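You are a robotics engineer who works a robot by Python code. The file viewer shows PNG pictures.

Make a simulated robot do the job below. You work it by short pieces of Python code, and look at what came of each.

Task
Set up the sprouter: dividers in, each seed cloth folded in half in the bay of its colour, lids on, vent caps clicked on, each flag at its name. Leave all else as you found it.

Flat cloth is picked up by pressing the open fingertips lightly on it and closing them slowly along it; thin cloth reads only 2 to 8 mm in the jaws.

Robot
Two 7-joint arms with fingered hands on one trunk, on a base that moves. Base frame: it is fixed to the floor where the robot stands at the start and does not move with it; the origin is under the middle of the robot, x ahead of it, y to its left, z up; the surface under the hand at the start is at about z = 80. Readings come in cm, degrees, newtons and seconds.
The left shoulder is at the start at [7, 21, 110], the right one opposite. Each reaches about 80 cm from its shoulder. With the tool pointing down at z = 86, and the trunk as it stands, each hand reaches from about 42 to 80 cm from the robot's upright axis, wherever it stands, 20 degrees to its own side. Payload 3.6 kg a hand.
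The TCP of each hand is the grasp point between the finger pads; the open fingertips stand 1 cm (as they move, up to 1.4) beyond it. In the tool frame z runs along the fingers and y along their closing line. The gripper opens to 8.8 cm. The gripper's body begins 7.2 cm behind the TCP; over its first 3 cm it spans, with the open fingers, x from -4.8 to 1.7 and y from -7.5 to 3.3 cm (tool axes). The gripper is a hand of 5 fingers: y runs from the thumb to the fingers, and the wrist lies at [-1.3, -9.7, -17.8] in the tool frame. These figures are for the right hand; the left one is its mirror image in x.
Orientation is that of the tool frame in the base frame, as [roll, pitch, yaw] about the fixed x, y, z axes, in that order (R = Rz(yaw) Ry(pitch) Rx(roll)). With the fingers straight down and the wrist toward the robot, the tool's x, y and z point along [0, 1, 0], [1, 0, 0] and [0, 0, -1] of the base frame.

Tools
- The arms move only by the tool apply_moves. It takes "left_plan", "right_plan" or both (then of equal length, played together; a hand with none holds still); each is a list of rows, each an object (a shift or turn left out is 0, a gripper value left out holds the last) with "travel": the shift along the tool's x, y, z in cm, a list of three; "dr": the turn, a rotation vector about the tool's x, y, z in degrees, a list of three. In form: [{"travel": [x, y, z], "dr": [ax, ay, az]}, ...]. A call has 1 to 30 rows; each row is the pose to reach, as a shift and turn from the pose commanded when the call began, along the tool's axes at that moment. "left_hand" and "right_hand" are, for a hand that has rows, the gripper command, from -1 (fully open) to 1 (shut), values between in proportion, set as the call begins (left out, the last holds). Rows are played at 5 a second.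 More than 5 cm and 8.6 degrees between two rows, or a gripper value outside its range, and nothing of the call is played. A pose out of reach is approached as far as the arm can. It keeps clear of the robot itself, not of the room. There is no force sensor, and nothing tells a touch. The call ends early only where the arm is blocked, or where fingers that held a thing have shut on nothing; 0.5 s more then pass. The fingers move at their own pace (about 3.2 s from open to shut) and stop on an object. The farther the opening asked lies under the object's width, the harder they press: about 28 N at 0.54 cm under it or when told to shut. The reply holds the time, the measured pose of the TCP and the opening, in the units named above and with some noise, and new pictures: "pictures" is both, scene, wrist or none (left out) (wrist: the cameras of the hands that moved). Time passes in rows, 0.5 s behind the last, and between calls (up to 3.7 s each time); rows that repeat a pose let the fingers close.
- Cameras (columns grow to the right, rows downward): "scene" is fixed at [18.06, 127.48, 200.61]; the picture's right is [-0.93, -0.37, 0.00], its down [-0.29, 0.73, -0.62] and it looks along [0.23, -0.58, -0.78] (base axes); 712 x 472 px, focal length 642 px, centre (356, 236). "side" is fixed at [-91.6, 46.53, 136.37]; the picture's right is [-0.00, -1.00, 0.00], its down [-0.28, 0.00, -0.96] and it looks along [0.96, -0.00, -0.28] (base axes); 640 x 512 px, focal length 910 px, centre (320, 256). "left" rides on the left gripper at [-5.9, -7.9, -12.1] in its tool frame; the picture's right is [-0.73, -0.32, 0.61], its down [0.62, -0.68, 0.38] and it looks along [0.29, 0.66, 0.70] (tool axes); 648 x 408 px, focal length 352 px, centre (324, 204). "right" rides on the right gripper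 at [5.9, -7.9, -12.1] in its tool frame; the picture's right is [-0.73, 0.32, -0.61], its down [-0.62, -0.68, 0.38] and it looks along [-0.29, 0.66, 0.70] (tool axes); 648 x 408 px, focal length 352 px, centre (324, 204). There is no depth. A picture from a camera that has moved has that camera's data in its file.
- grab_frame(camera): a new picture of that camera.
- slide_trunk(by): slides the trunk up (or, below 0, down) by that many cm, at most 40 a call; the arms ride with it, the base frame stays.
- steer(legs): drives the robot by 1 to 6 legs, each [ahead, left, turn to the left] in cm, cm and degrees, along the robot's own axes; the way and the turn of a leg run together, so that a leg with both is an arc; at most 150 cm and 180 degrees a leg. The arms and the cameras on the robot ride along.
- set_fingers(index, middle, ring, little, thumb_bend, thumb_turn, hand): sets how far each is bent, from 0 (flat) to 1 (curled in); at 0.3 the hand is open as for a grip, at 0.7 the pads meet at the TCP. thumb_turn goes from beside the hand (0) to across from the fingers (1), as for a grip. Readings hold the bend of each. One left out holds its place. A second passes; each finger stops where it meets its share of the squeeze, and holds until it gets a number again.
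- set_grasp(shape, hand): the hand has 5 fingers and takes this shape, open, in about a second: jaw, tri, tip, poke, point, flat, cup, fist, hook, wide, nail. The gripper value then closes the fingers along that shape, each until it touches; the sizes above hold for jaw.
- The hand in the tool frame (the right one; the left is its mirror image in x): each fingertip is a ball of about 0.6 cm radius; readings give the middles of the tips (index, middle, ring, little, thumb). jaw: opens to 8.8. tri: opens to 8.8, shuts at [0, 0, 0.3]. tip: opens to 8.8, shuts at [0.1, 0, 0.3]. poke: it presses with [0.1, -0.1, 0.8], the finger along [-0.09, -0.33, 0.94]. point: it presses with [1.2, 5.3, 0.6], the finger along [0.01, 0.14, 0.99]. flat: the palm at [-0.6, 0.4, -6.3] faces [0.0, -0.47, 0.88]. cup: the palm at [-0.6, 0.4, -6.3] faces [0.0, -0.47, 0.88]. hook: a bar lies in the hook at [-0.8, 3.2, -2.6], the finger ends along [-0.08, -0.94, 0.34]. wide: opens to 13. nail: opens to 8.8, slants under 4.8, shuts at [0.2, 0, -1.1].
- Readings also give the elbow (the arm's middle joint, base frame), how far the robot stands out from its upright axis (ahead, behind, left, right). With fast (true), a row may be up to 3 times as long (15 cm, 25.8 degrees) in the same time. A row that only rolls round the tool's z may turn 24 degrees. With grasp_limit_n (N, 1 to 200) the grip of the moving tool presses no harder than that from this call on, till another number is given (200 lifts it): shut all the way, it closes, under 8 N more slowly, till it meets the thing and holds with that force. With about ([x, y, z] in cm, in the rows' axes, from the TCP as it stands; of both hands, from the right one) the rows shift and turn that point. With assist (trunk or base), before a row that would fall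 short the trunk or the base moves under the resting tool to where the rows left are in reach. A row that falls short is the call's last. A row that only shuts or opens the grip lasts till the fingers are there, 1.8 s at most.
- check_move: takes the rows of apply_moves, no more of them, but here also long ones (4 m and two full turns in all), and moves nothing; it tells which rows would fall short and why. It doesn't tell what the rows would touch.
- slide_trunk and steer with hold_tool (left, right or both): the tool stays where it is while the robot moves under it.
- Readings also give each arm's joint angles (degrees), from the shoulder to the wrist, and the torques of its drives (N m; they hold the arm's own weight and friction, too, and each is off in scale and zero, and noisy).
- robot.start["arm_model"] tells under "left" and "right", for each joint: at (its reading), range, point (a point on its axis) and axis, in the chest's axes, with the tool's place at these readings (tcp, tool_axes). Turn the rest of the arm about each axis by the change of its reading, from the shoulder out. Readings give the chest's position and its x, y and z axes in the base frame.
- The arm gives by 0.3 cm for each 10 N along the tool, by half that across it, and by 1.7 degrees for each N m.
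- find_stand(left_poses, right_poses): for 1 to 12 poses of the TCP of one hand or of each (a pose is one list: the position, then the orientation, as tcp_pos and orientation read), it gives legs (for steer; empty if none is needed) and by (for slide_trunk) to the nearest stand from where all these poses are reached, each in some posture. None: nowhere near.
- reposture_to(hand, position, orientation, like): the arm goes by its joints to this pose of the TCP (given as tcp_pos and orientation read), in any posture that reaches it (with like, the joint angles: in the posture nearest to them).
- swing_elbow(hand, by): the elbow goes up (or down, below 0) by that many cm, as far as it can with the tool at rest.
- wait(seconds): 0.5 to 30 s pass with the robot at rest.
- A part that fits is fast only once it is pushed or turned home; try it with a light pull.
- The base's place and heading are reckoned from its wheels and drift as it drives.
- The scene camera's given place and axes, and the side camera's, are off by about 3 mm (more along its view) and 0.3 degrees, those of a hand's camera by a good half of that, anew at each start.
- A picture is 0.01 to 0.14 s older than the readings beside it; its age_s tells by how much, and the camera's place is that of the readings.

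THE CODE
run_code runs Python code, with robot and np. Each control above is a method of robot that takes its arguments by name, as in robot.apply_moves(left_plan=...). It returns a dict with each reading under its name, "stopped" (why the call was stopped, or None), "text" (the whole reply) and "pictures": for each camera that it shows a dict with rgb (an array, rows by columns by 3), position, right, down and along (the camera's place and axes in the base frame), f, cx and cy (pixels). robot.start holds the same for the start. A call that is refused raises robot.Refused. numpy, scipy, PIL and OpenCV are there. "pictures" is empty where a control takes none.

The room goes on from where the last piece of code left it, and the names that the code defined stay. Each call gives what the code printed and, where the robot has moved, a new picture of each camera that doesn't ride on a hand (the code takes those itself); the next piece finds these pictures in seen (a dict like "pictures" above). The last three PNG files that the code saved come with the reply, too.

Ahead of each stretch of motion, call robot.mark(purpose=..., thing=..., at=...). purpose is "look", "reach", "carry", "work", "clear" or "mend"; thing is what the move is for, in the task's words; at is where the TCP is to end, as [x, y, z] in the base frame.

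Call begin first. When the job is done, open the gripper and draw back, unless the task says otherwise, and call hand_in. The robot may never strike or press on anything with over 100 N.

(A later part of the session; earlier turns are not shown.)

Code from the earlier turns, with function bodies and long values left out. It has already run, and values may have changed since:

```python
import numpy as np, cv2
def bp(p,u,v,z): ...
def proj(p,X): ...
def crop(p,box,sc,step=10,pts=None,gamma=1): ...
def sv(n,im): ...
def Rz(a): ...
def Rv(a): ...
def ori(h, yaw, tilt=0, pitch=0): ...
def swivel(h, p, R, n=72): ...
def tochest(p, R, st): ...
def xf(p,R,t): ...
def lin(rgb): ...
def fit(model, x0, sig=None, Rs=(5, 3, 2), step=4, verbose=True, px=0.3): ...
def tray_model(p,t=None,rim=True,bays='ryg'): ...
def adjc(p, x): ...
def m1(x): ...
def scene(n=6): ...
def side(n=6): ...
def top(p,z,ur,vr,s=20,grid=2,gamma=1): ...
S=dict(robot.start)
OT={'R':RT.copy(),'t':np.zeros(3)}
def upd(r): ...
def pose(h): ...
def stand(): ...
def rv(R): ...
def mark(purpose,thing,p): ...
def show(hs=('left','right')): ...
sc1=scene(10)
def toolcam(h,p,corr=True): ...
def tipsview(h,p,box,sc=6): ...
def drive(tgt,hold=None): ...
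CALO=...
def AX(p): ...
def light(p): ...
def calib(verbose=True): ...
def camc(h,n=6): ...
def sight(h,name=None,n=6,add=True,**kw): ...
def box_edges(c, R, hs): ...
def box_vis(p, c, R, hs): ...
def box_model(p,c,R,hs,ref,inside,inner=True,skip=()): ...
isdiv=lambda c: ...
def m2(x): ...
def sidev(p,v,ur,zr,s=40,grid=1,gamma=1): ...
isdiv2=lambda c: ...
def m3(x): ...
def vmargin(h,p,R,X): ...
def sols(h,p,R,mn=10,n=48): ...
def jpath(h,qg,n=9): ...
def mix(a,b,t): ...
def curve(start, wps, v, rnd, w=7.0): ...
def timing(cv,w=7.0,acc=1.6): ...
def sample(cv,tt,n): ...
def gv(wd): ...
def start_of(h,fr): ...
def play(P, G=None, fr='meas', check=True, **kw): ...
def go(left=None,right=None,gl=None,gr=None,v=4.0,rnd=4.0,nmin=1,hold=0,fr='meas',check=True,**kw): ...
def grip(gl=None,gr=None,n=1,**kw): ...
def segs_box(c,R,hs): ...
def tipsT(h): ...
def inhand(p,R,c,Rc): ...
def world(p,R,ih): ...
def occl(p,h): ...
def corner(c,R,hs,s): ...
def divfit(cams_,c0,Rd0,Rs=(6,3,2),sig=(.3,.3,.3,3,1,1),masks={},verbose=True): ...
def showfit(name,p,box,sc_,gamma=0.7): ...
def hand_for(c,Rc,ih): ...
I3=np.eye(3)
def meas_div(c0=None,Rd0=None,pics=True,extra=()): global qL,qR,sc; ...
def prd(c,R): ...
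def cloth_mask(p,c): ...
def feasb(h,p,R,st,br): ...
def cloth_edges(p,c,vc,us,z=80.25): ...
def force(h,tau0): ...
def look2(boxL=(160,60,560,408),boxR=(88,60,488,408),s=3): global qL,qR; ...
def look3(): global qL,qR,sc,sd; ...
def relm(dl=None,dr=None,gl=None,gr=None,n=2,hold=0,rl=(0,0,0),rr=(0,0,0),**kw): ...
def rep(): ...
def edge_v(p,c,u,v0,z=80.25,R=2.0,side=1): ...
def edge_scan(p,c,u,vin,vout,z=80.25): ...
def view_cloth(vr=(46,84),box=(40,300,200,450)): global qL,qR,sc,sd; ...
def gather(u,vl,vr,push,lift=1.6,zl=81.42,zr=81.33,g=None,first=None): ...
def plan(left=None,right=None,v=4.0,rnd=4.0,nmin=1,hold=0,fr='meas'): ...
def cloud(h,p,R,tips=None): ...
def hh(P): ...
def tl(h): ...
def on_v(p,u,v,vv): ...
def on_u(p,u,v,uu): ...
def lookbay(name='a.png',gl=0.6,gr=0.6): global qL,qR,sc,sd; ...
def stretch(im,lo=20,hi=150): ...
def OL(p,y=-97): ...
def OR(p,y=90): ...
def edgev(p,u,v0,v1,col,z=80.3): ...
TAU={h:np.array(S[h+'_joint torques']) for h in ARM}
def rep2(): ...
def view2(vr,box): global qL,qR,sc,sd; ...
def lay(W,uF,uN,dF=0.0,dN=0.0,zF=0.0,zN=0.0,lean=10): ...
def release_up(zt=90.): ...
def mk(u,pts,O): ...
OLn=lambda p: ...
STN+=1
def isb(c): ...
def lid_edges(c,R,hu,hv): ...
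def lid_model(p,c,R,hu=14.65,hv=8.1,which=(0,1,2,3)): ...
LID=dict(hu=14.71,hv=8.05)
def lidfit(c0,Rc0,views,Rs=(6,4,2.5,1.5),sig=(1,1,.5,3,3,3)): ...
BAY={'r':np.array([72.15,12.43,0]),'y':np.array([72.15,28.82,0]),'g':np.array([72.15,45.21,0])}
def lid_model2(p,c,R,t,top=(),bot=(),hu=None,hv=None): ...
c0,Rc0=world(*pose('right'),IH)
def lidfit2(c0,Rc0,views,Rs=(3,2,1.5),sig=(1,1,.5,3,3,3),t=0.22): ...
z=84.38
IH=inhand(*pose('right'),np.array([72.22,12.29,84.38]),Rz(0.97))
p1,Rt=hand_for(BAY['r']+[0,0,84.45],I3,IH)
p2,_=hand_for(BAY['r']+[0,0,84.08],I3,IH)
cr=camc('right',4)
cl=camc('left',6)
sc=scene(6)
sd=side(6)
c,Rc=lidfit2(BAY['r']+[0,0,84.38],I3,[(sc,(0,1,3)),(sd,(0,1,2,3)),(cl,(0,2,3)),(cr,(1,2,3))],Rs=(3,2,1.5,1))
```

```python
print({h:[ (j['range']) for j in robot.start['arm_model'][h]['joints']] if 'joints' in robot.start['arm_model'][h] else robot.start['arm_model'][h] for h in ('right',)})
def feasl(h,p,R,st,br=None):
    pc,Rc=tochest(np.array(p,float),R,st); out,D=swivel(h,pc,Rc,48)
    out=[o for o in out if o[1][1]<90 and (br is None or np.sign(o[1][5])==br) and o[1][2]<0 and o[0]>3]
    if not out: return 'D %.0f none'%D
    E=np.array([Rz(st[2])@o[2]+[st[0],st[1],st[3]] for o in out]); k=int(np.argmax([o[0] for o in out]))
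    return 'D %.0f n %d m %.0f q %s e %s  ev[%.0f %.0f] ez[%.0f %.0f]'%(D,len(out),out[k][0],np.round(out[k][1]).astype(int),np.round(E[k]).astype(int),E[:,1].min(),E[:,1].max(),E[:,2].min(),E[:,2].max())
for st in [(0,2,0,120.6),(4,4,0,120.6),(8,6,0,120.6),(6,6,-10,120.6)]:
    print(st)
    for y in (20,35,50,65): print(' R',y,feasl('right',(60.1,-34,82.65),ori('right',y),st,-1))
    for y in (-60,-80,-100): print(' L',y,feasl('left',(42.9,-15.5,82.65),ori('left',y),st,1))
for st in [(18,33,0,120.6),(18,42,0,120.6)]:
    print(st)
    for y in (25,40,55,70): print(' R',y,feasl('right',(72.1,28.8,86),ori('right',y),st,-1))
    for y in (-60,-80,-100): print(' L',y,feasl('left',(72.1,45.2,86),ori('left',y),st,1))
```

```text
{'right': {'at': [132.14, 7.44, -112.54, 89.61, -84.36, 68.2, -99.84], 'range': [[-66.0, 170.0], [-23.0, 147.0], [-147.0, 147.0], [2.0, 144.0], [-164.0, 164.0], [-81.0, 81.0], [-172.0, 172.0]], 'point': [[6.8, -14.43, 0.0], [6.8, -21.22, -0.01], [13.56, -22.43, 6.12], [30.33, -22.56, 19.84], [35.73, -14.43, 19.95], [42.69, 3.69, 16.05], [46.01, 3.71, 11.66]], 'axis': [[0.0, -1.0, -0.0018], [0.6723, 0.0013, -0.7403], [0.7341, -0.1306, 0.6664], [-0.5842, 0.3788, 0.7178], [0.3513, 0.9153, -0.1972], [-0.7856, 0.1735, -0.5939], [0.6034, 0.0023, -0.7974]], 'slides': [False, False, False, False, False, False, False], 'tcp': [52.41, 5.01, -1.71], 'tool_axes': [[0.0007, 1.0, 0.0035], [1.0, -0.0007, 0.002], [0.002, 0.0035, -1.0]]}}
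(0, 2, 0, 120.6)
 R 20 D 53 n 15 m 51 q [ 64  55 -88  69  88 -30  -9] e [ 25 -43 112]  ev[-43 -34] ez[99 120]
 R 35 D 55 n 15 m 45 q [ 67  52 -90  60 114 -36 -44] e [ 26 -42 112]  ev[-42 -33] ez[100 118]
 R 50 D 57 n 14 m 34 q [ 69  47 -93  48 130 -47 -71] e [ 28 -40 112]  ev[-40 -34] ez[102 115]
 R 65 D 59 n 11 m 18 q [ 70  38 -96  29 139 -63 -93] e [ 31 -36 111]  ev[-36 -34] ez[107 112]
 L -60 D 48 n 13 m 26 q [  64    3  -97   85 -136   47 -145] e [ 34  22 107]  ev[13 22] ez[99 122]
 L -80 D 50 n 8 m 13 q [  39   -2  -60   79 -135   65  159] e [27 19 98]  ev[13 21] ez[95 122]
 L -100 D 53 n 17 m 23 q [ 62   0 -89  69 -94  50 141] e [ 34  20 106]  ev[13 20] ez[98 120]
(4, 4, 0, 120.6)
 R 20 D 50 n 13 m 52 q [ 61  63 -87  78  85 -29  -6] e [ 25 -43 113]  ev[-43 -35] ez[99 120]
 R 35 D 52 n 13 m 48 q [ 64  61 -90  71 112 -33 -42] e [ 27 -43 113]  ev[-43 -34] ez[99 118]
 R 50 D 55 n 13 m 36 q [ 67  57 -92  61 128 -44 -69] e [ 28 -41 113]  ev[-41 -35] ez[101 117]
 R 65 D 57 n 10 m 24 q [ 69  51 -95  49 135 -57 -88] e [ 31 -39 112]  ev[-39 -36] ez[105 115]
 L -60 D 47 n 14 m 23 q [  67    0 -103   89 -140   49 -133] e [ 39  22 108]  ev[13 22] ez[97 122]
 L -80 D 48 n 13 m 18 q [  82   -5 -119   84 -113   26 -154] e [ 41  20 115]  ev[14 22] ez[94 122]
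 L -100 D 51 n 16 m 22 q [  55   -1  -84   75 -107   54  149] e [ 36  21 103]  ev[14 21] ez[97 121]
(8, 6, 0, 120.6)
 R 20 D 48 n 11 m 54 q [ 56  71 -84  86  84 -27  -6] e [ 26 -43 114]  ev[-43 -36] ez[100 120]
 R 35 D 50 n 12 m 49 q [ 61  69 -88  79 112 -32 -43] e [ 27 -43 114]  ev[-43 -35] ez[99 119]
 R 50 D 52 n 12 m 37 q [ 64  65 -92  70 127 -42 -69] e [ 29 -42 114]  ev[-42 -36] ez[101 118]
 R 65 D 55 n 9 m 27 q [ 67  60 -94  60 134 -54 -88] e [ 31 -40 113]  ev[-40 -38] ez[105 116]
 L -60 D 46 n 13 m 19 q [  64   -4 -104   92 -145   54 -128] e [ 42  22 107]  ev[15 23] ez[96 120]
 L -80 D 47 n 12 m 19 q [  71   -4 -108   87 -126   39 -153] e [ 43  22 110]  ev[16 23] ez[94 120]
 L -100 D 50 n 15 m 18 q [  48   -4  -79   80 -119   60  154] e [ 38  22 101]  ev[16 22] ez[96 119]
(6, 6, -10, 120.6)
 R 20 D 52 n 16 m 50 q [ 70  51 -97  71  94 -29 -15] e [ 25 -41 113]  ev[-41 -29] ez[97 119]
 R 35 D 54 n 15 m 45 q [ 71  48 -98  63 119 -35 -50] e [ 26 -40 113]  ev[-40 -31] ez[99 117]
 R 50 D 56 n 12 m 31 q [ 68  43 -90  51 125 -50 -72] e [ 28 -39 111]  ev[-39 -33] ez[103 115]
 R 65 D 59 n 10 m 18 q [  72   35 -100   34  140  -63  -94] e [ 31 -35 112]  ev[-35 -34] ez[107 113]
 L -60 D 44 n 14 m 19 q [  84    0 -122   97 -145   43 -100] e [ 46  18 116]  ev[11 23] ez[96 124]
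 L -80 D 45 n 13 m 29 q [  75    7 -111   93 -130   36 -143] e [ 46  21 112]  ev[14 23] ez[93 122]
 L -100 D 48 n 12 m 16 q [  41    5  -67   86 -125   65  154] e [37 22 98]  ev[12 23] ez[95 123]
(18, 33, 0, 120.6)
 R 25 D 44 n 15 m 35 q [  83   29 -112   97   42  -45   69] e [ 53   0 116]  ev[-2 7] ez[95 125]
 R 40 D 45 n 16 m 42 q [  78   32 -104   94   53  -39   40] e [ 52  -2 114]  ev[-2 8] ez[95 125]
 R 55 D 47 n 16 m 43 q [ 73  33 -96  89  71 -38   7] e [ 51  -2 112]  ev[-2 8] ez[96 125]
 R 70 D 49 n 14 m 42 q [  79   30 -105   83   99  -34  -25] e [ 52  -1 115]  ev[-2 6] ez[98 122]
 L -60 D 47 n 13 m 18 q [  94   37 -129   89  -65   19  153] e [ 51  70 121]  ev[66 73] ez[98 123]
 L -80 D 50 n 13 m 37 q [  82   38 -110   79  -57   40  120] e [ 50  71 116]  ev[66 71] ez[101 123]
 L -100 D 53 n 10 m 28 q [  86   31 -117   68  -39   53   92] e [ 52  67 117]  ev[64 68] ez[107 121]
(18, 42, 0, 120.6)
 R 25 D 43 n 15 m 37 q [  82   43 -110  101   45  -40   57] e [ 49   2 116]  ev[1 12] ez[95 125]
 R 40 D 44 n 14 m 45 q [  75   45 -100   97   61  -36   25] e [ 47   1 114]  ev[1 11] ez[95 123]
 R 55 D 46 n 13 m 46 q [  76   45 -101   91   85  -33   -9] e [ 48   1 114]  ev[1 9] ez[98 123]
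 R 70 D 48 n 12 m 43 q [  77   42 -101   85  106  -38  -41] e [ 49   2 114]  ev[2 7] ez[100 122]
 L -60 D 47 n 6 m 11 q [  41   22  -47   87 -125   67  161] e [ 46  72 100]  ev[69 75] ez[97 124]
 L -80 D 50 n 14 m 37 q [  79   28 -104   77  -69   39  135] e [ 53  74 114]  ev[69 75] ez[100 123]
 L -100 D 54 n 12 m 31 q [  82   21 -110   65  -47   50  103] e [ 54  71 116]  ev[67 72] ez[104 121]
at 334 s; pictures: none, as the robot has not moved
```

```python
for st in [(6,12,-10,120.6),(6,12,-20,120.6),(9,12,-20,120.6),(8,14,-25,120.6),(4,10,-15,120.6)]:
    print(st)
    for y in (5,15,25): print(' R',y,feasl('right',(60.1,-34,82.65),ori('right',y),st,-1))
    for y in (-90,-100,-110): print(' L',y,feasl('left',(42.9,-15.5,82.65),ori('left',y),st,1))
for st in [(20,38,0,120.6),(20,38,-10,120.6)]:
    print(st)
    for y in (10,20,30): print(' R',y,feasl('right',(72.1,28.8,86),ori('right',y),st,-1))
    for y in (-90,-100,-110): print(' L',y,feasl('left',(72.1,45.2,86),ori('left',y),st,1))
c2,R2=lidfit2(np.array([42.9,-15.5,81.08]),I3,[(sc,(0,1,2)),(sc1,(0,1,2,3))],sig=(1,1,.02,.05,.05,3))
c3,R3=lidfit2(np.array([60.1,-34,81.08]),Rz(-4.7),[(sc,(0,1,2,3)),(sc1,(0,1,2,3)),(cl,(1,2))],sig=(1,1,.02,.05,.05,3))
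showfit('a.png',sc,(300,20,520,160),6)
sv('b.png',crop(sc1,(280,0,712,300),3,20,gamma=0.7,pts=[(u,-47,z) for u in (90,60,30,0,-30) for z in (0,80,110)]))
```

```text
(6, 12, -10, 120.6)
 R 5 D 53 n 15 m 50 q [ 65  53 -88  67  82 -31   1] e [ 24 -36 112]  ev[-36 -27] ez[99 119]
 R 15 D 54 n 15 m 49 q [ 66  52 -89  62 101 -32 -24] e [ 24 -35 112]  ev[-35 -26] ez[99 118]
 R 25 D 56 n 15 m 44 q [ 67  50 -91  56 116 -37 -47] e [ 25 -35 112]  ev[-35 -27] ez[101 117]
 L -90 D 51 n 12 m 13 q [  33  -10  -56   76 -144   68  157] e [32 21 97]  ev[15 22] ez[95 121]
 L -100 D 52 n 18 m 18 q [  47   -5  -71   72 -122   60  154] e [ 38  22 101]  ev[15 22] ez[96 120]
 L -110 D 53 n 17 m 18 q [ 60  -5 -88  67 -98  51 144] e [ 41  21 106]  ev[15 21] ez[98 120]
(6, 12, -20, 120.6)
 R 5 D 56 n 17 m 49 q [ 71  35 -94  54  92 -32  -9] e [ 24 -33 111]  ev[-33 -24] ez[100 117]
 R 15 D 57 n 17 m 45 q [ 71  33 -95  47 110 -35 -34] e [ 25 -32 111]  ev[-32 -24] ez[102 116]
 R 25 D 59 n 16 m 35 q [ 71  29 -96  37 125 -42 -56] e [ 26 -31 111]  ev[-31 -25] ez[104 114]
 L -90 D 47 n 13 m 24 q [  86    3 -123   87 -119   22 -143] e [ 48  18 117]  ev[14 23] ez[94 122]
 L -100 D 49 n 7 m 15 q [  39    4  -60   83 -131   66  157] e [39 22 98]  ev[19 23] ez[95 102]
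 L -110 D 50 n 16 m 22 q [  49    7  -71   79 -114   59  150] e [ 42  22 101]  ev[14 22] ez[96 121]
(9, 12, -20, 120.6)
 R 5 D 54 n 17 m 50 q [ 70  42 -95  65  84 -31   0] e [ 24 -35 112]  ev[-35 -24] ez[98 119]
 R 15 D 55 n 16 m 49 q [ 71  41 -95  60 102 -32 -26] e [ 24 -35 112]  ev[-35 -25] ez[99 117]
 R 25 D 56 n 16 m 44 q [ 71  38 -96  53 118 -37 -48] e [ 25 -34 112]  ev[-34 -26] ez[101 117]
 L -90 D 46 n 13 m 28 q [  81    5 -117   92 -127   30 -140] e [ 51  19 114]  ev[13 23] ez[93 122]
 L -100 D 47 n 11 m 18 q [  90    0 -129   88 -109   16 -154] e [ 50  16 119]  ev[13 23] ez[94 122]
 L -110 D 48 n 16 m 17 q [  47    7  -72   84 -119   60  155] e [ 45  22 100]  ev[13 22] ez[95 122]
(8, 14, -25, 120.6)
 R 5 D 57 n 17 m 46 q [ 70  30 -93  48  97 -33 -18] e [ 24 -31 111]  ev[-31 -23] ez[102 116]
 R 15 D 58 n 17 m 38 q [  74   26 -102   40  123  -35  -44] e [ 25 -30 112]  ev[-30 -23] ez[103 114]
 R 25 D 60 n 16 m 23 q [  73   20 -103   25  137  -46  -66] e [ 27 -27 111]  ev[-27 -24] ez[107 112]
 L -90 D 46 n 14 m 29 q [  77   10 -112   91 -127   33 -143] e [ 51  20 113]  ev[13 23] ez[93 123]
 L -100 D 47 n 11 m 17 q [  91    2 -130   87 -109   14 -152] e [ 50  16 119]  ev[13 23] ez[94 122]
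 L -110 D 49 n 16 m 18 q [  44    8  -65   83 -122   63  154] e [44 22 99]  ev[13 22] ez[96 122]
(4, 10, -15, 120.6)
 R 5 D 55 n 17 m 51 q [ 71  40 -95  58  87 -30  -1] e [ 24 -35 112]  ev[-35 -26] ez[100 118]
 R 15 D 56 n 16 m 49 q [ 71  38 -96  52 106 -32 -27] e [ 24 -35 112]  ev[-35 -26] ez[101 117]
 R 25 D 58 n 16 m 42 q [ 72  35 -97  44 122 -38 -50] e [ 26 -34 112]  ev[-34 -26] ez[103 115]
 L -90 D 49 n 12 m 16 q [  89   -1 -128   83 -104   16 -156] e [ 45  17 118]  ev[14 22] ez[94 121]
 L -100 D 50 n 17 m 18 q [  44    4  -65   79 -123   62  154] e [ 37  22 100]  ev[14 22] ez[95 121]
 L -110 D 51 n 16 m 27 q [  59    5  -84   74 -101   52  145] e [ 41  21 105]  ev[14 21] ez[97 120]
(20, 38, 0, 120.6)
 R 10 D 41 n 12 m 26 q [  85   35 -115  106   36  -55   87] e [ 53   2 117]  ev[0 8] ez[99 126]
 R 20 D 41 n 13 m 31 q [  86   37 -116  105   37  -47   77] e [ 53   1 117]  ev[-1 6] ez[96 124]
 R 30 D 42 n 14 m 38 q [  80   40 -108  104   43  -43   57] e [ 52  -1 115]  ev[-1 7] ez[95 124]
 L -90 D 50 n 12 m 37 q [  80   33 -106   80  -60   44  118] e [ 54  73 115]  ev[69 74] ez[102 123]
 L -100 D 51 n 11 m 33 q [  85   29 -114   74  -46   48  101] e [ 55  71 117]  ev[68 72] ez[104 122]
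 L -110 D 53 n 10 m 26 q [  88   24 -121   68  -35   53   87] e [ 56  69 118]  ev[65 70] ez[108 122]
(20, 38, -10, 120.6)
 R 10 D 44 n 14 m 30 q [  86   20 -116   96   41  -51   82] e [ 51   3 117]  ev[1 9] ez[97 125]
 R 20 D 45 n 16 m 35 q [  81   24 -109   96   43  -46   66] e [ 50   1 115]  ev[1 10] ez[95 126]
 R 30 D 45 n 17 m 38 q [  76   27 -102   94   49  -43   46] e [ 48   0 113]  ev[0 12] ez[94 126]
 L -90 D 46 n 11 m 40 q [  78   49 -104   91  -66   41  124] e [ 55  75 115]  ev[70 75] ez[102 124]
 L -100 D 48 n 10 m 33 q [  85   45 -114   86  -51   44  106] e [ 57  73 117]  ev[69 74] ez[104 123]
 L -110 D 49 n 9 m 29 q [  84   43 -113   81  -48   52   95] e [ 57  72 117]  ev[68 73] ez[107 122]
n 120 med px 0.09 x [ 0.036  0.01   0.004 -0.404 -0.    -0.013] sd [0.022 0.029 0.021 0.094 0.049 0.112]
lid [ 42.94 -15.49  81.08] rot [-0.4  -0.   -0.01]
n 129 med px 0.07 x [-0.197  0.323  0.163 -0.312 -0.009 -0.036] sd [0.029 0.078 0.055 0.087 0.051 0.126]
lid [ 59.9  -33.68  81.24] rot [-0.31 -0.02 -4.74]
at 334 s; pictures: a.png, b.png
```

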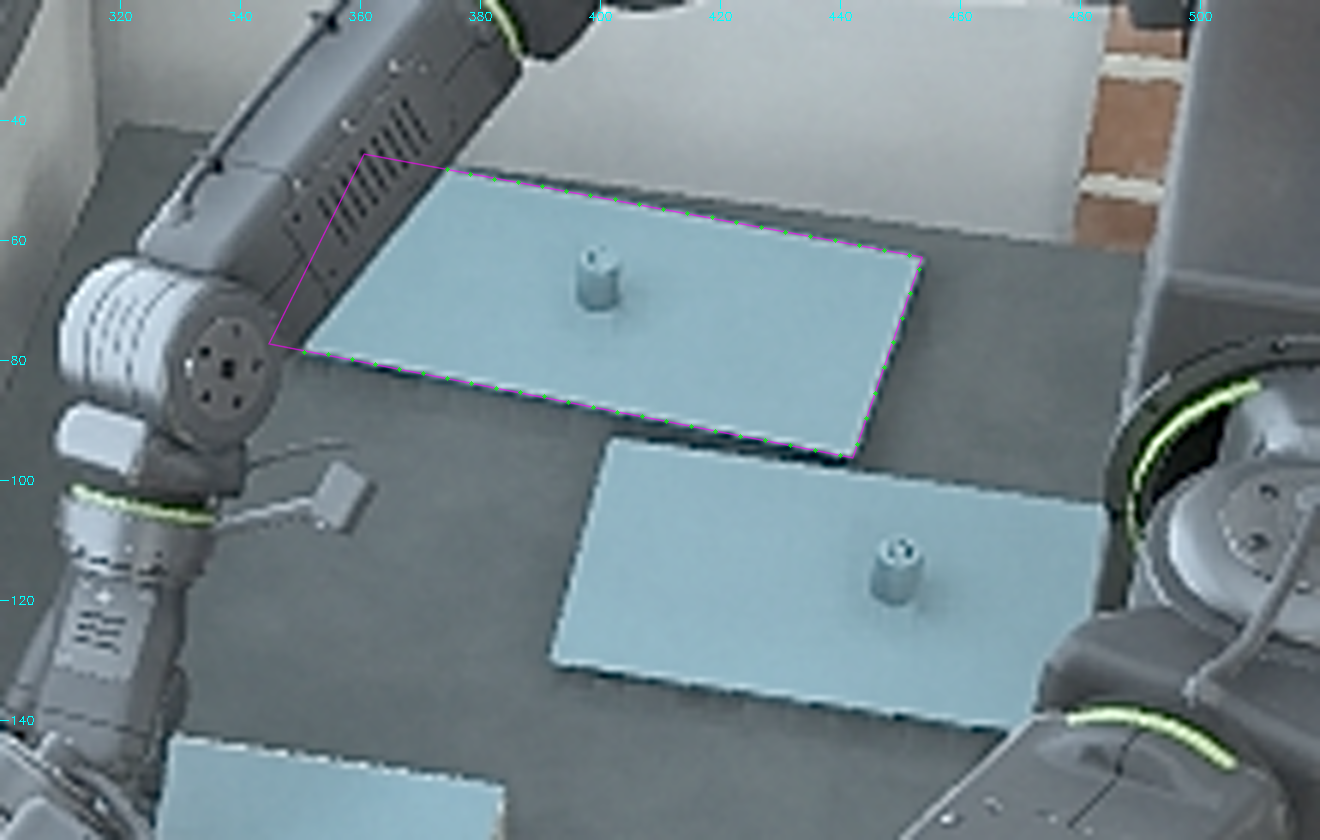

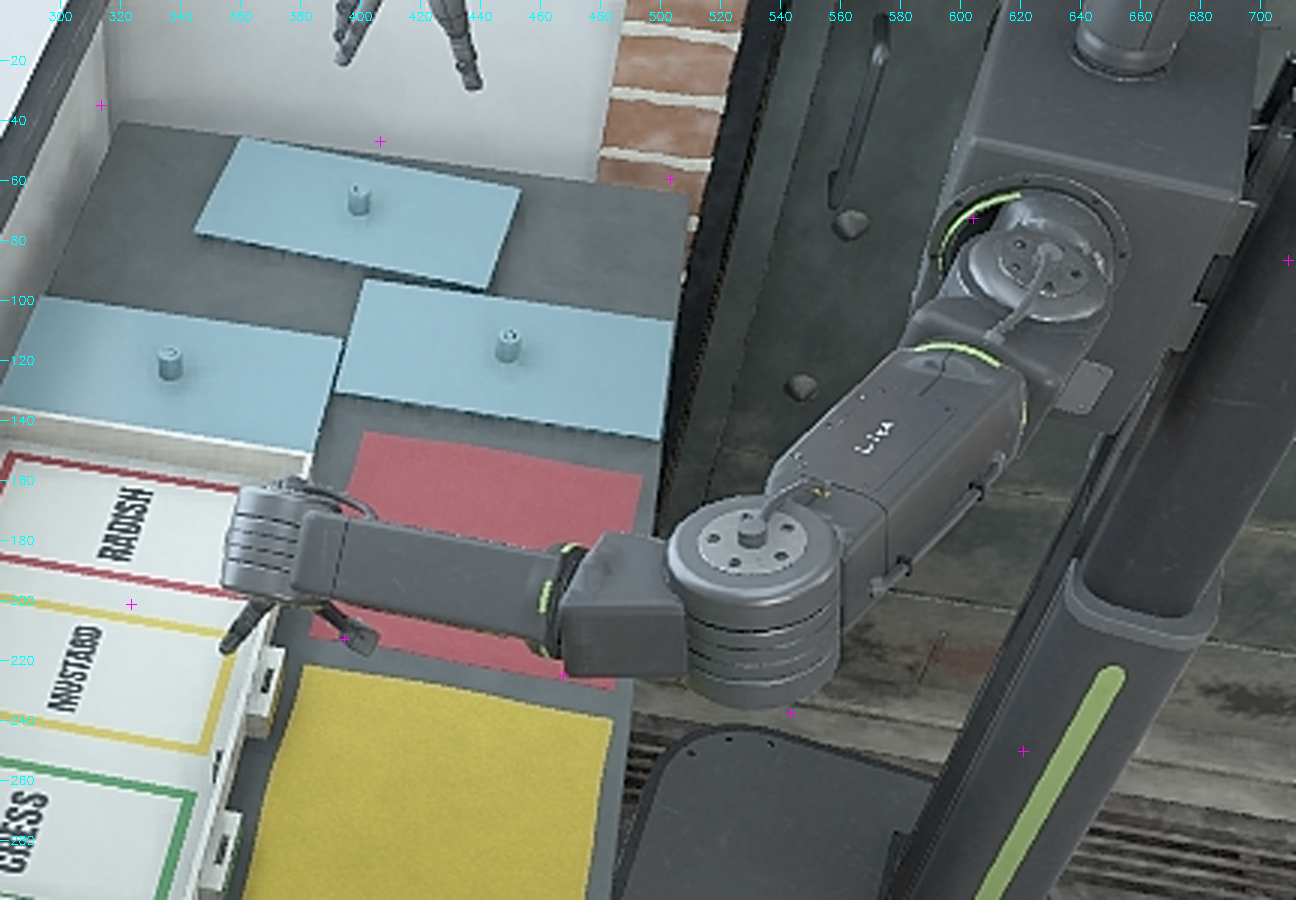

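```python
p0,R_=pose('right')
mark('clear','lid',p0+[-1,-1,9])
grip(gr=gv(4.2),n=2)
go(right=[(p0+[0,0,4],R_,2.0),(p0+[-1,-1,9],ori('right',60),3.0)],v=3,rnd=2)
cr=camc('right',4); cl=camc('left',6); sc=scene(6); sd=side(6)
c,Rc=lidfit2(BAY['r']+[0,0,84.38],I3,[(sc,(0,1,3)),(sd,(0,1,2,3)),(cl,(0,2,3)),(cr,(1,2,3))],Rs=(3,2,1.5,1))
mark('reach','lid',(60,-34,83))
drive((6,11,-10))
upd(robot.set_grasp(shape='tri',hand='left'))
show()
STN+=1
sight('left','a.png',add=True,Rs=(8,4,2,1.5),sig=(1,)*6,bays='')
sv('b.png',crop(camc('right',3),(0,0,648,408),2,50))
```

```text
n 324 med px 0.17 x [-0.033  0.018  0.059 -0.348 -0.049  0.517] sd [0.009 0.004 0.006 0.039 0.036 0.031]
lid [72.12 12.45 84.44] rot [-0.35 -0.05  0.52]
leg [-15.9  -0.1  -9.1] None
t 340.7 stopped None stand [  5.96  11.01 -10.   120.51]
left [56.03 26.8  97.92] y [ 0.014 -1.     0.005] z [ 0.003 -0.005 -1.   ] w 7.85 q [91.4, 69.8, -100.2, 106.3, -62.6, 55.6, 126.0] elb [ 35.  55. 120.]
right [55.45  5.1  94.99] y [0.631 0.776 0.003] z [-0.001  0.005 -1.   ] w 4.21 q [93.6, 27.4, -108.3, 103.3, 74.7, -37.5, 23.5] elb [ 36. -27. 121.]
n 52 med px 0.10 x [-0.248 -0.217 -0.615 -0.667  0.195 -0.045] sd [0.269 0.744 0.447 0.934 0.356 0.299]
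at 341 s; pictures: scene, side, a.png, b.png
```

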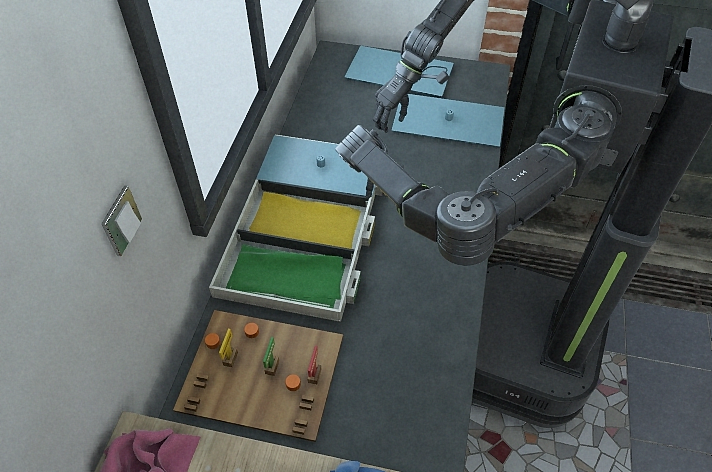

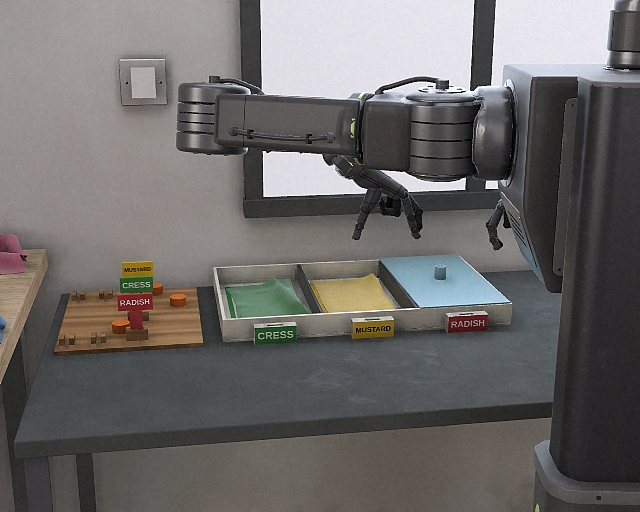

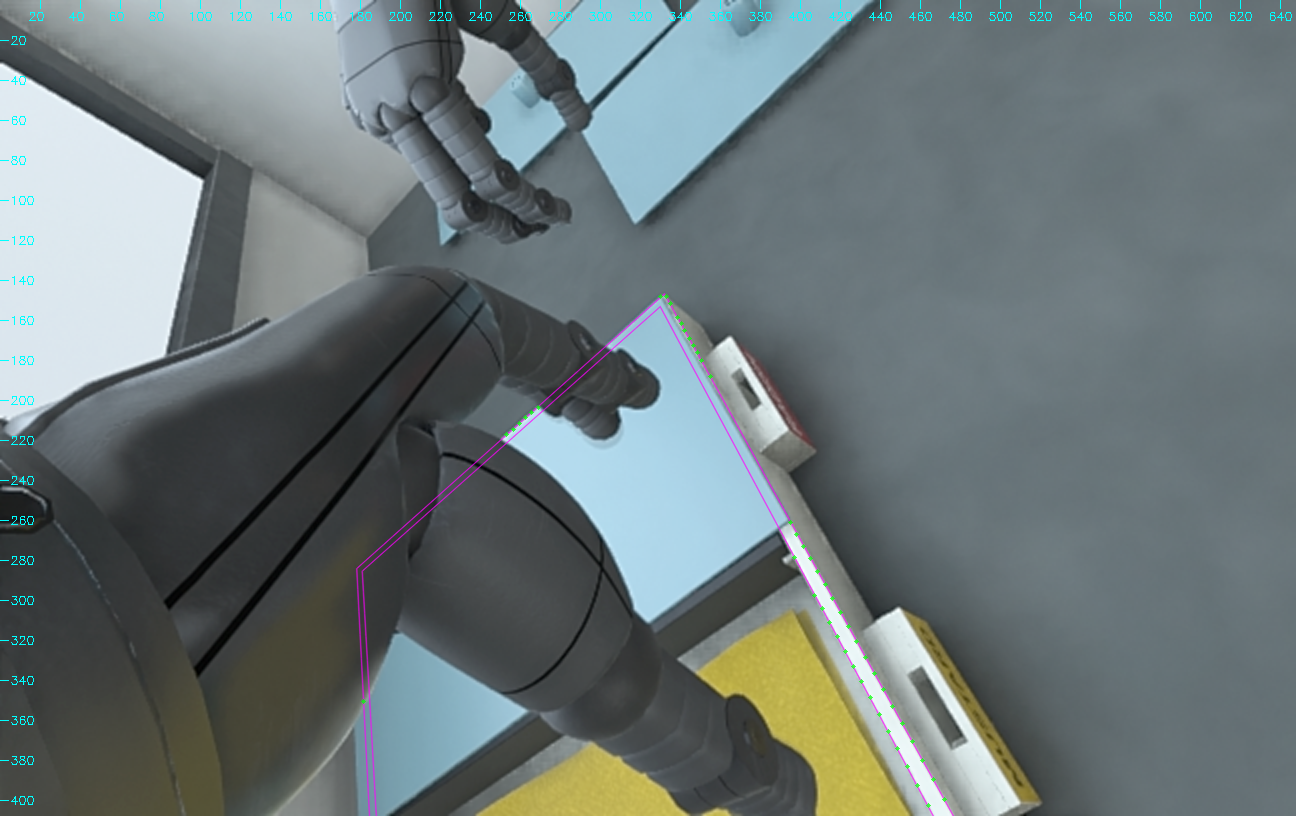

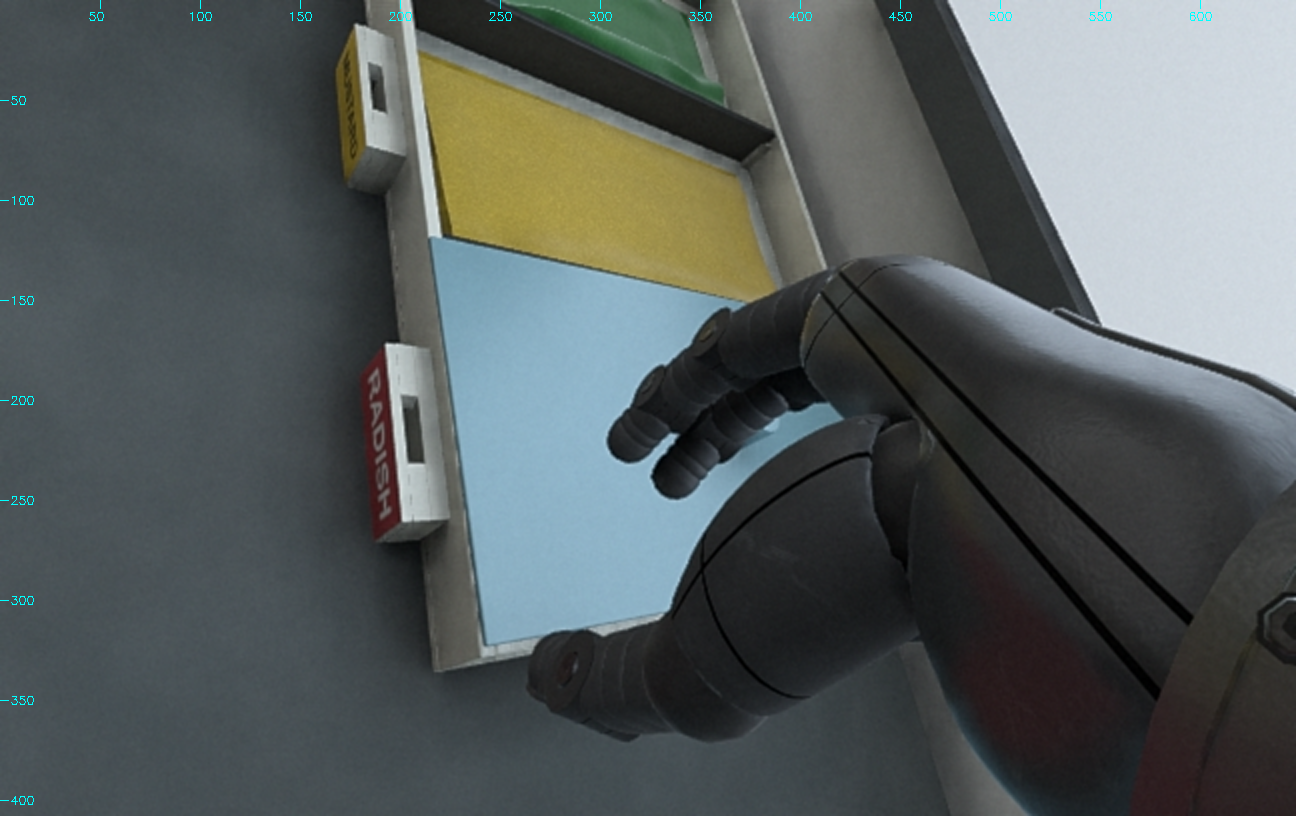

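```python
CALO.pop()
LIDS={'r':(np.array([72.13,12.43,84.39]),Rz(0.53))}
def restand(model,Rs=(6,3,2,1.5),n=6,apply=True):
    C={h:camc(h,n) for h in ('left','right')}; o=np.array([*stand()[:2],0])
    for h in C: C[h]['f32']=lin(C[h]['rgb'])
    def un(x):
        R=Rz(x[2]); t=o-R@o+[x[0],x[1],0]; return R,t
    def m(x):
        R,t=un(x); return model({h:adjc(xf(C[h],R,t),x[3+6*i:9+6*i]) for i,h in enumerate(C)})
    x=fit(m,np.zeros(15),sig=[1,1,1]+([.05]*3+[.1]*3)*2,Rs=Rs,verbose=False); print('n',sum(len(f[0]) for f in fit.last[1]),np.round(x,2),np.round(fit.sd[:3],2))
    R,t=un(x)
    if apply: OT['R'],OT['t']=OT['R']@R.T,OT['t']-OT['R']@R.T@t
    restand.cams={h:[m_[0] for m_ in fit.last[0] if m_[0]['rgb'] is C[h]['rgb']][0] for h in C}
    return x
def isb2(l,r): return isb(l) and not isb(r)
def lid_sil(p,c,R,which):
    E=lid_edges(c,R,**LID); return [(p,E[k][0],E[k][1],isb2) for k in which]
def mod(C):
    L,R_=C['left'],C['right']
    return tray_model(L,rim=True,bays='')+tray_model(R_,rim=True,bays='')+lid_sil(L,*LIDS['r'],(0,2,3))+lid_sil(R_,*LIDS['r'],(0,2,3))+lid_model(L,c2,I3,which=(1,2),**LID)
x=restand(mod,apply=False)
showfit('a.png',restand.cams['left'],(150,0,648,408),2.5); showfit('b.png',restand.cams['right'],(100,0,500,408),2.5)
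```

```text
n 346 [ 0.17 -0.44  0.15  0.    0.    0.   -0.06  0.15  0.17  0.03 -0.2  -0.07  0.04 -0.11  0.03] [0.06 0.1  0.11]
at 341 s; pictures: a.png, b.png
```

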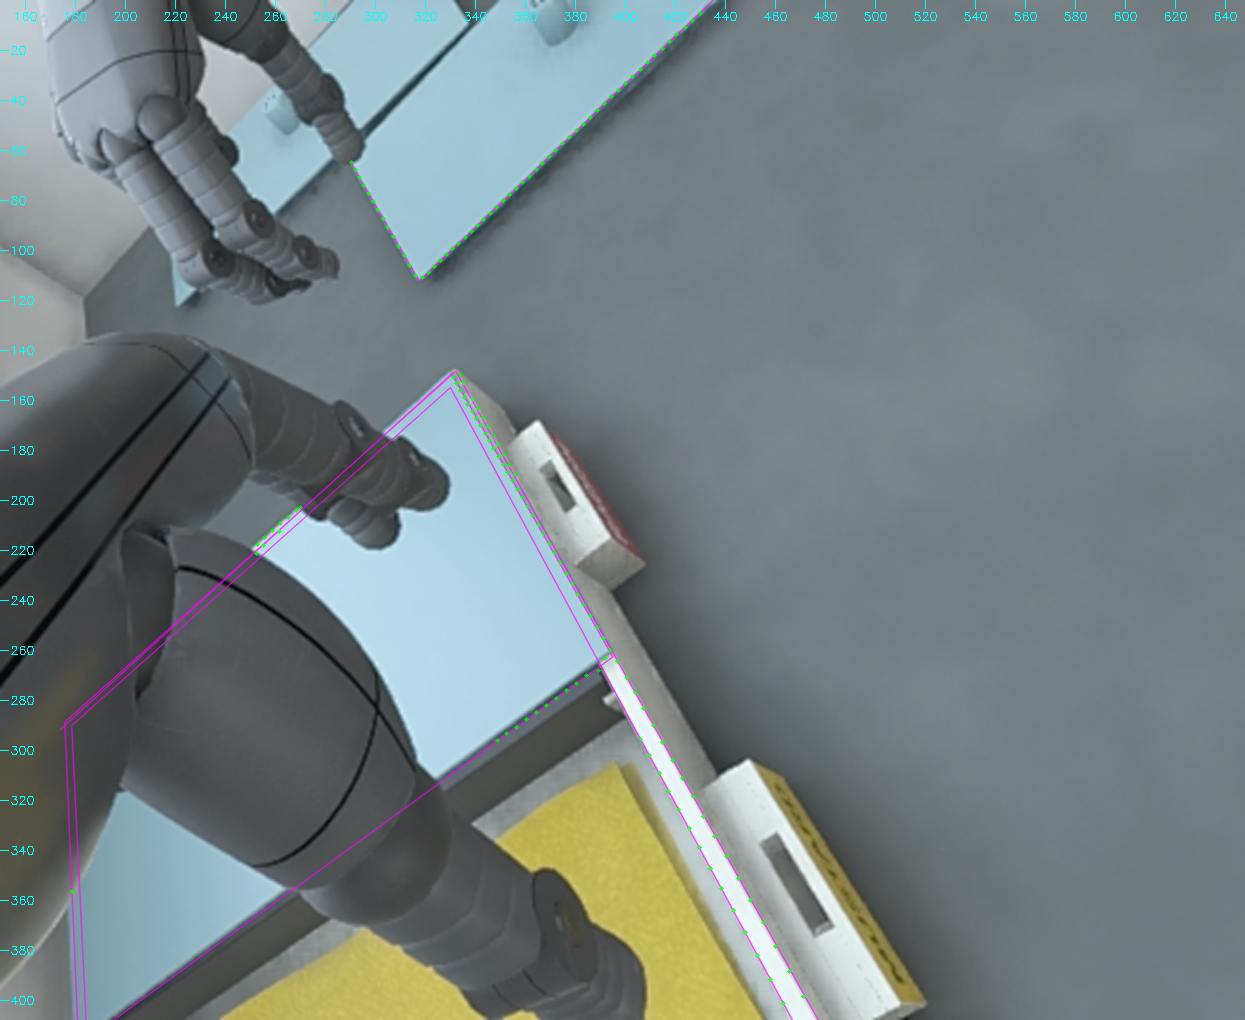

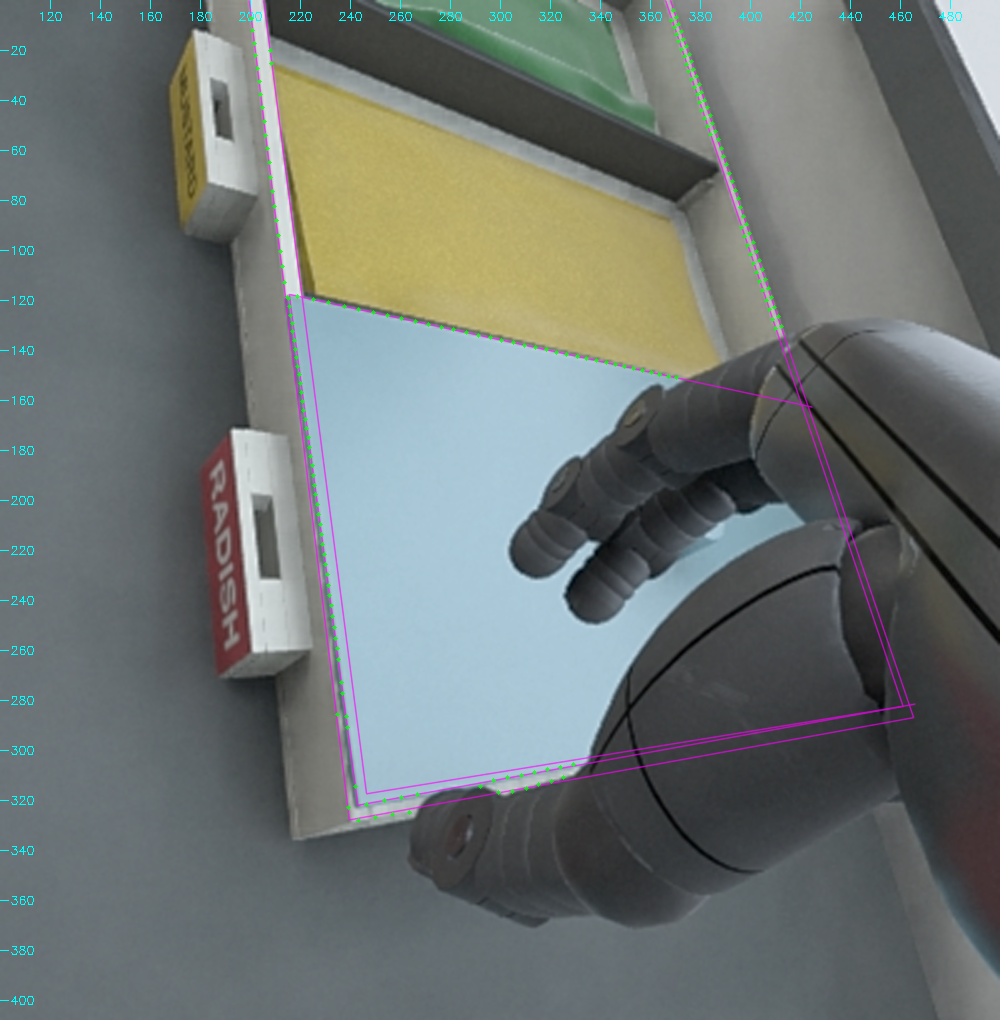

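```python
x=restand(mod,apply=True)
RL=ori('left',-110); RR=ori('right',15)
K2=np.array([42.93,-15.5,82.65]); K3=np.array([60.05,-33.9,82.65])
pl=K2-0.15*RL[:,0]; pr=K3+0.15*RR[:,0]
P=plan(left=[(pl+[2,6,9],RL),(pl+[0,0,4.5],RL,2.2)],right=[(pr+[0,5,9],RR),(pr+[0,0,4.5],RR,2.2)],v=3.6,rnd=5)
print(len(P['left']),hh(P))
mark('reach','lid',pr)
play(P,{'left':gv(4.2)},grasp_limit_n=12)
show()
cr=camc('right',4); cl=camc('left',4); sc=scene(4)
sv('a.png',crop(cl,(0,0,648,408),2,50,pts=[(42.93,-15.5,83.5)])); sv('b.png',crop(cr,(0,0,648,408),2,50,pts=[(60.05,-33.9,83.5)]))
```

```text
n 348 [ 0.17 -0.44  0.15  0.    0.    0.   -0.06  0.15  0.17  0.03 -0.2  -0.07  0.04 -0.11  0.03] [0.06 0.1  0.11]
16 [10.7 10.8 11.3 12.1 12.7 12.9 12.1 11.5 11.1 11.  10.5 10.3 10.2 10.1 10.1 10.1]
t 345.6 stopped None stand [  6.13  10.57  -9.85 120.49]
left [ 42.88 -15.48  87.13] y [-0.336 -0.942 -0.002] z [ 0.002  0.001 -1.   ] w 4.25 q [78.2, -1.3, -104.5, 79.7, -84.5, 39.2, 155.1] elb [ 46.  21. 114.]
right [ 60.02 -33.73  87.19] y [ 0.966  0.26  -0.   ] z [ 0.001 -0.003 -1.   ] w 4.21 q [82.6, 57.7, -107.9, 76.8, 97.9, -28.7, -10.0] elb [ 24. -39. 117.]
at 346 s; pictures: scene, side, a.png, b.png
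```

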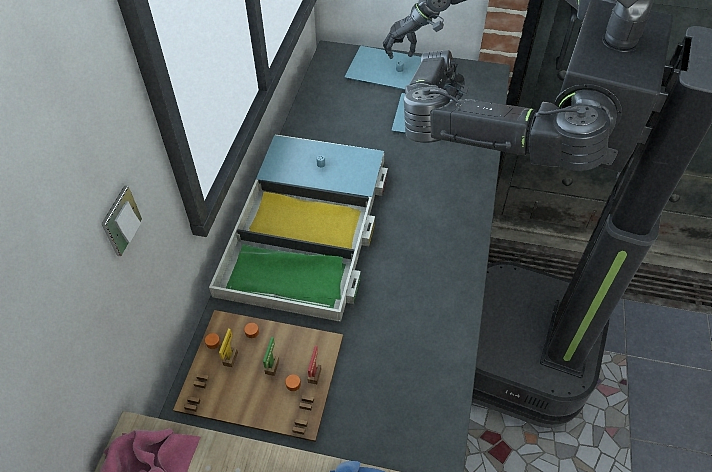

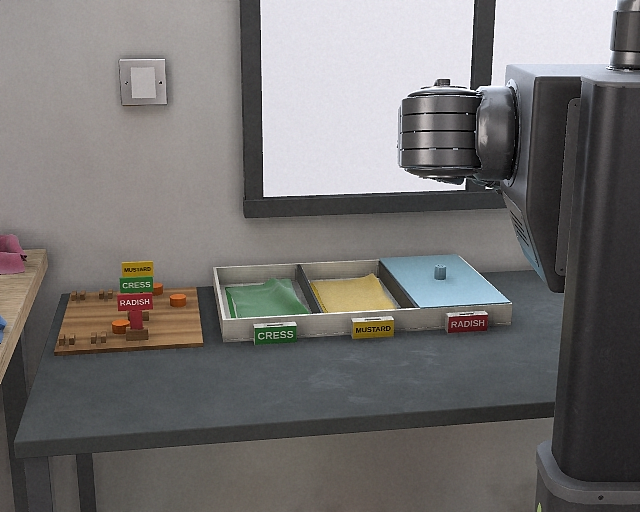

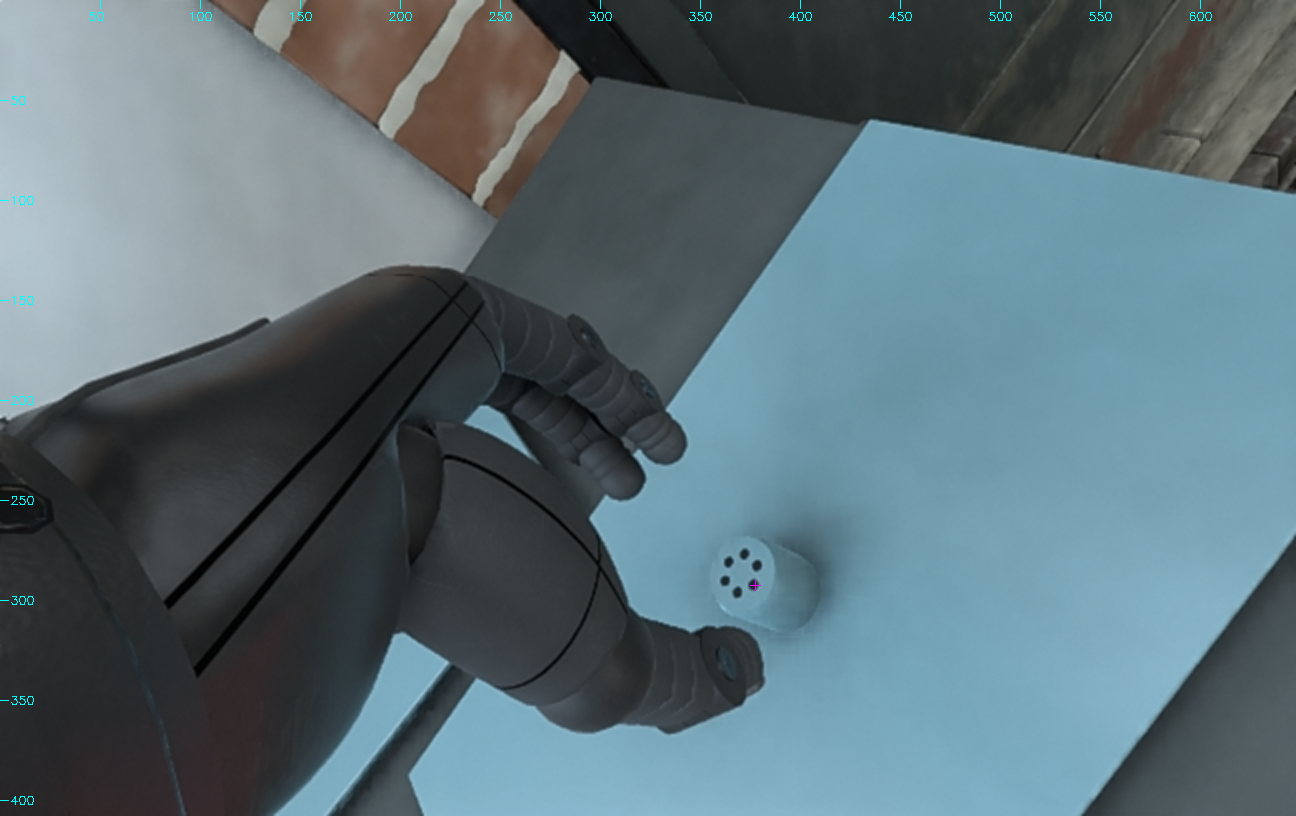

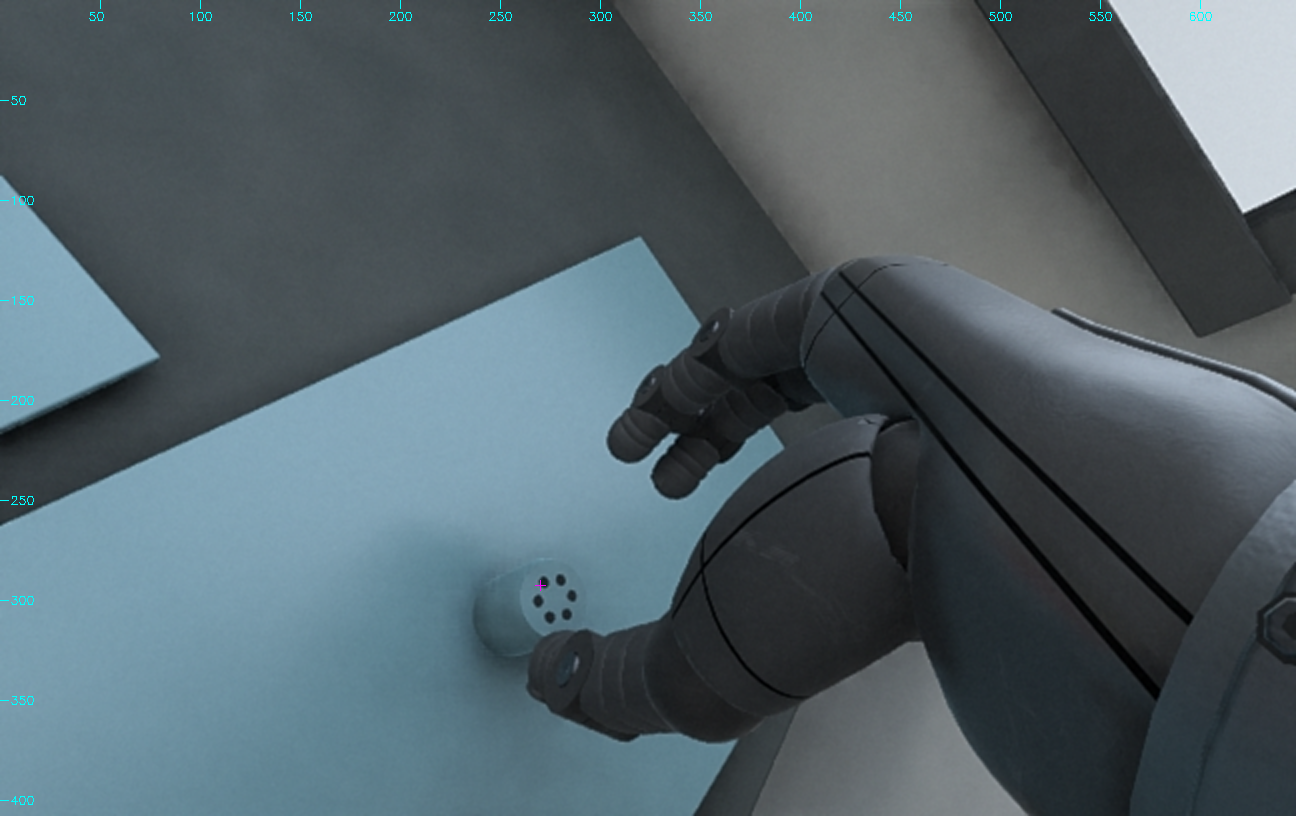

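```python
def holes(p,uv,r=14):
    x0,y0=int(uv[0])-r,int(uv[1])-r; g=p['rgb'][y0:y0+2*r+1,x0:x0+2*r+1].astype(float).sum(2)
    th=(np.percentile(g,3)+np.median(g))/2; n,lab,st,ce=cv2.connectedComponentsWithStats((g<th).astype(np.uint8))
    ce=[c+[x0+.5,y0+.5] for c,s in zip(ce[1:],st[1:]) if 4<=s[4]<=70]; return np.array(ce)
for p,uv in ((cl,(370.5,286.5)),(cr,(277.5,299.3))):
    H=holes(p,uv); print(len(H),H.mean(0),np.round(np.mean([bp(p,*h,83.5) for h in H],0),2))
def m(x):
    return lid_model(cl,[x[0],x[1],81.08],Rz(x[2]),which=(0,1,2,3),**LID)
x2=fit(m,[43.2,-15.9,0],sig=[1,1,2],Rs=(10,5,2.5,1.5))
def m(x):
    return lid_model(cr,[x[0],x[1],81.08],Rz(x[2]),which=(0,1,2),**LID)
x3=fit(m,[60,-34.4,-4.7],sig=[1,1,2],Rs=(10,5,2.5,1.5))
```

```text
6 [370.53947368 286.78070175] [ 42.95 -16.04  83.5 ]
6 [277.64741201 299.30391242] [ 60.14 -34.4   83.5 ]
n 141 med px 0.12 x [ 42.95  -16.028   0.013] sd [0.003 0.003 0.028]
n 85 med px 0.04 x [ 60.111 -34.431  -4.866] sd [0.01  0.002 0.021]
at 346 s; pictures: none, as the robot has not moved
```

```python
def shiftOT(d):
    OT['t']=OT['t']-OT['R']@np.array([d[0],d[1],0.])
shiftOT([0,0.52])
K2=np.array([42.95,-15.51,82.65]); K3=np.array([60.13,-33.89,82.65])
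pl=K2+0.02*RL[:,0]; pr=K3+0.05*RR[:,0]
print(pose('left')[0],pose('right')[0])
mark('reach','lid',pr)
go(left=[(pl+[0,0,2.5],RL,1.5),(pl,RL,1.2)],right=[(pr+[0,0,2.5],RR,1.5),(pr,RR,1.2)],v=1.5,rnd=1)
cr=camc('right',2); cl=camc('left',2)
ok=True
for h,p,K in (('left',cl,K2),('right',cr,K3)):
    H=holes(p,proj(p,np.array([K[0],K[1],83.5])),17); k=np.mean([bp(p,*q,83.5) for q in H],0); print(h,len(H),np.round(k,2),np.round(pose(h)[0],2)); ok&=len(H)>=4 and np.linalg.norm((k-K)[:2])<0.4
if ok:
    grip(gl=1,gr=1,n=4,grasp_limit_n=12)
show(); print(S['left_fingertips'],S['right_fingertips'])
cr=camc('right',4); cl=camc('left',4)
sv('a.png',crop(cl,(0,0,648,408),2,50)); sv('b.png',crop(cr,(0,0,648,408),2,50))
```

```text
[ 42.87566404 -14.96278325  87.12941405] [ 60.02022346 -33.21016403  87.1908678 ]
left 7 [ 43.06 -15.53  83.5 ] [ 42.9  -15.53  82.62]
right 6 [ 60.09 -33.85  83.5 ] [ 60.09 -33.8   82.67]
t 349.7 stopped None stand [  6.13  11.1   -9.85 120.61]
left [ 42.93 -15.49  82.61] y [-0.346 -0.938 -0.002] z [ 0.002  0.001 -1.   ] w 1.33 q [67.9, -3.0, -99.8, 72.0, -90.4, 42.1, 148.7] elb [ 44.  21. 109.]
right [ 60.07 -33.78  82.64] y [ 0.966  0.26  -0.   ] z [-0.002  0.007 -1.   ] w 1.3 q [76.1, 54.0, -107.2, 69.1, 106.2, -24.4, -19.7] elb [ 25. -37. 115.]
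[[-0.83, 0.82, 0.39], [0.65, 1.0, 0.3], [2.09, -0.49, -5.32], [3.1, -0.51, -5.93], [0.0, -1.56, 0.15]] [[0.79, 1.07, 0.31], [-0.8, 1.32, 0.3], [-2.14, -0.52, -5.37], [-3.09, -0.62, -5.79], [0.01, -1.33, 0.12]]
at 350 s; pictures: scene, side, a.png, b.png
```

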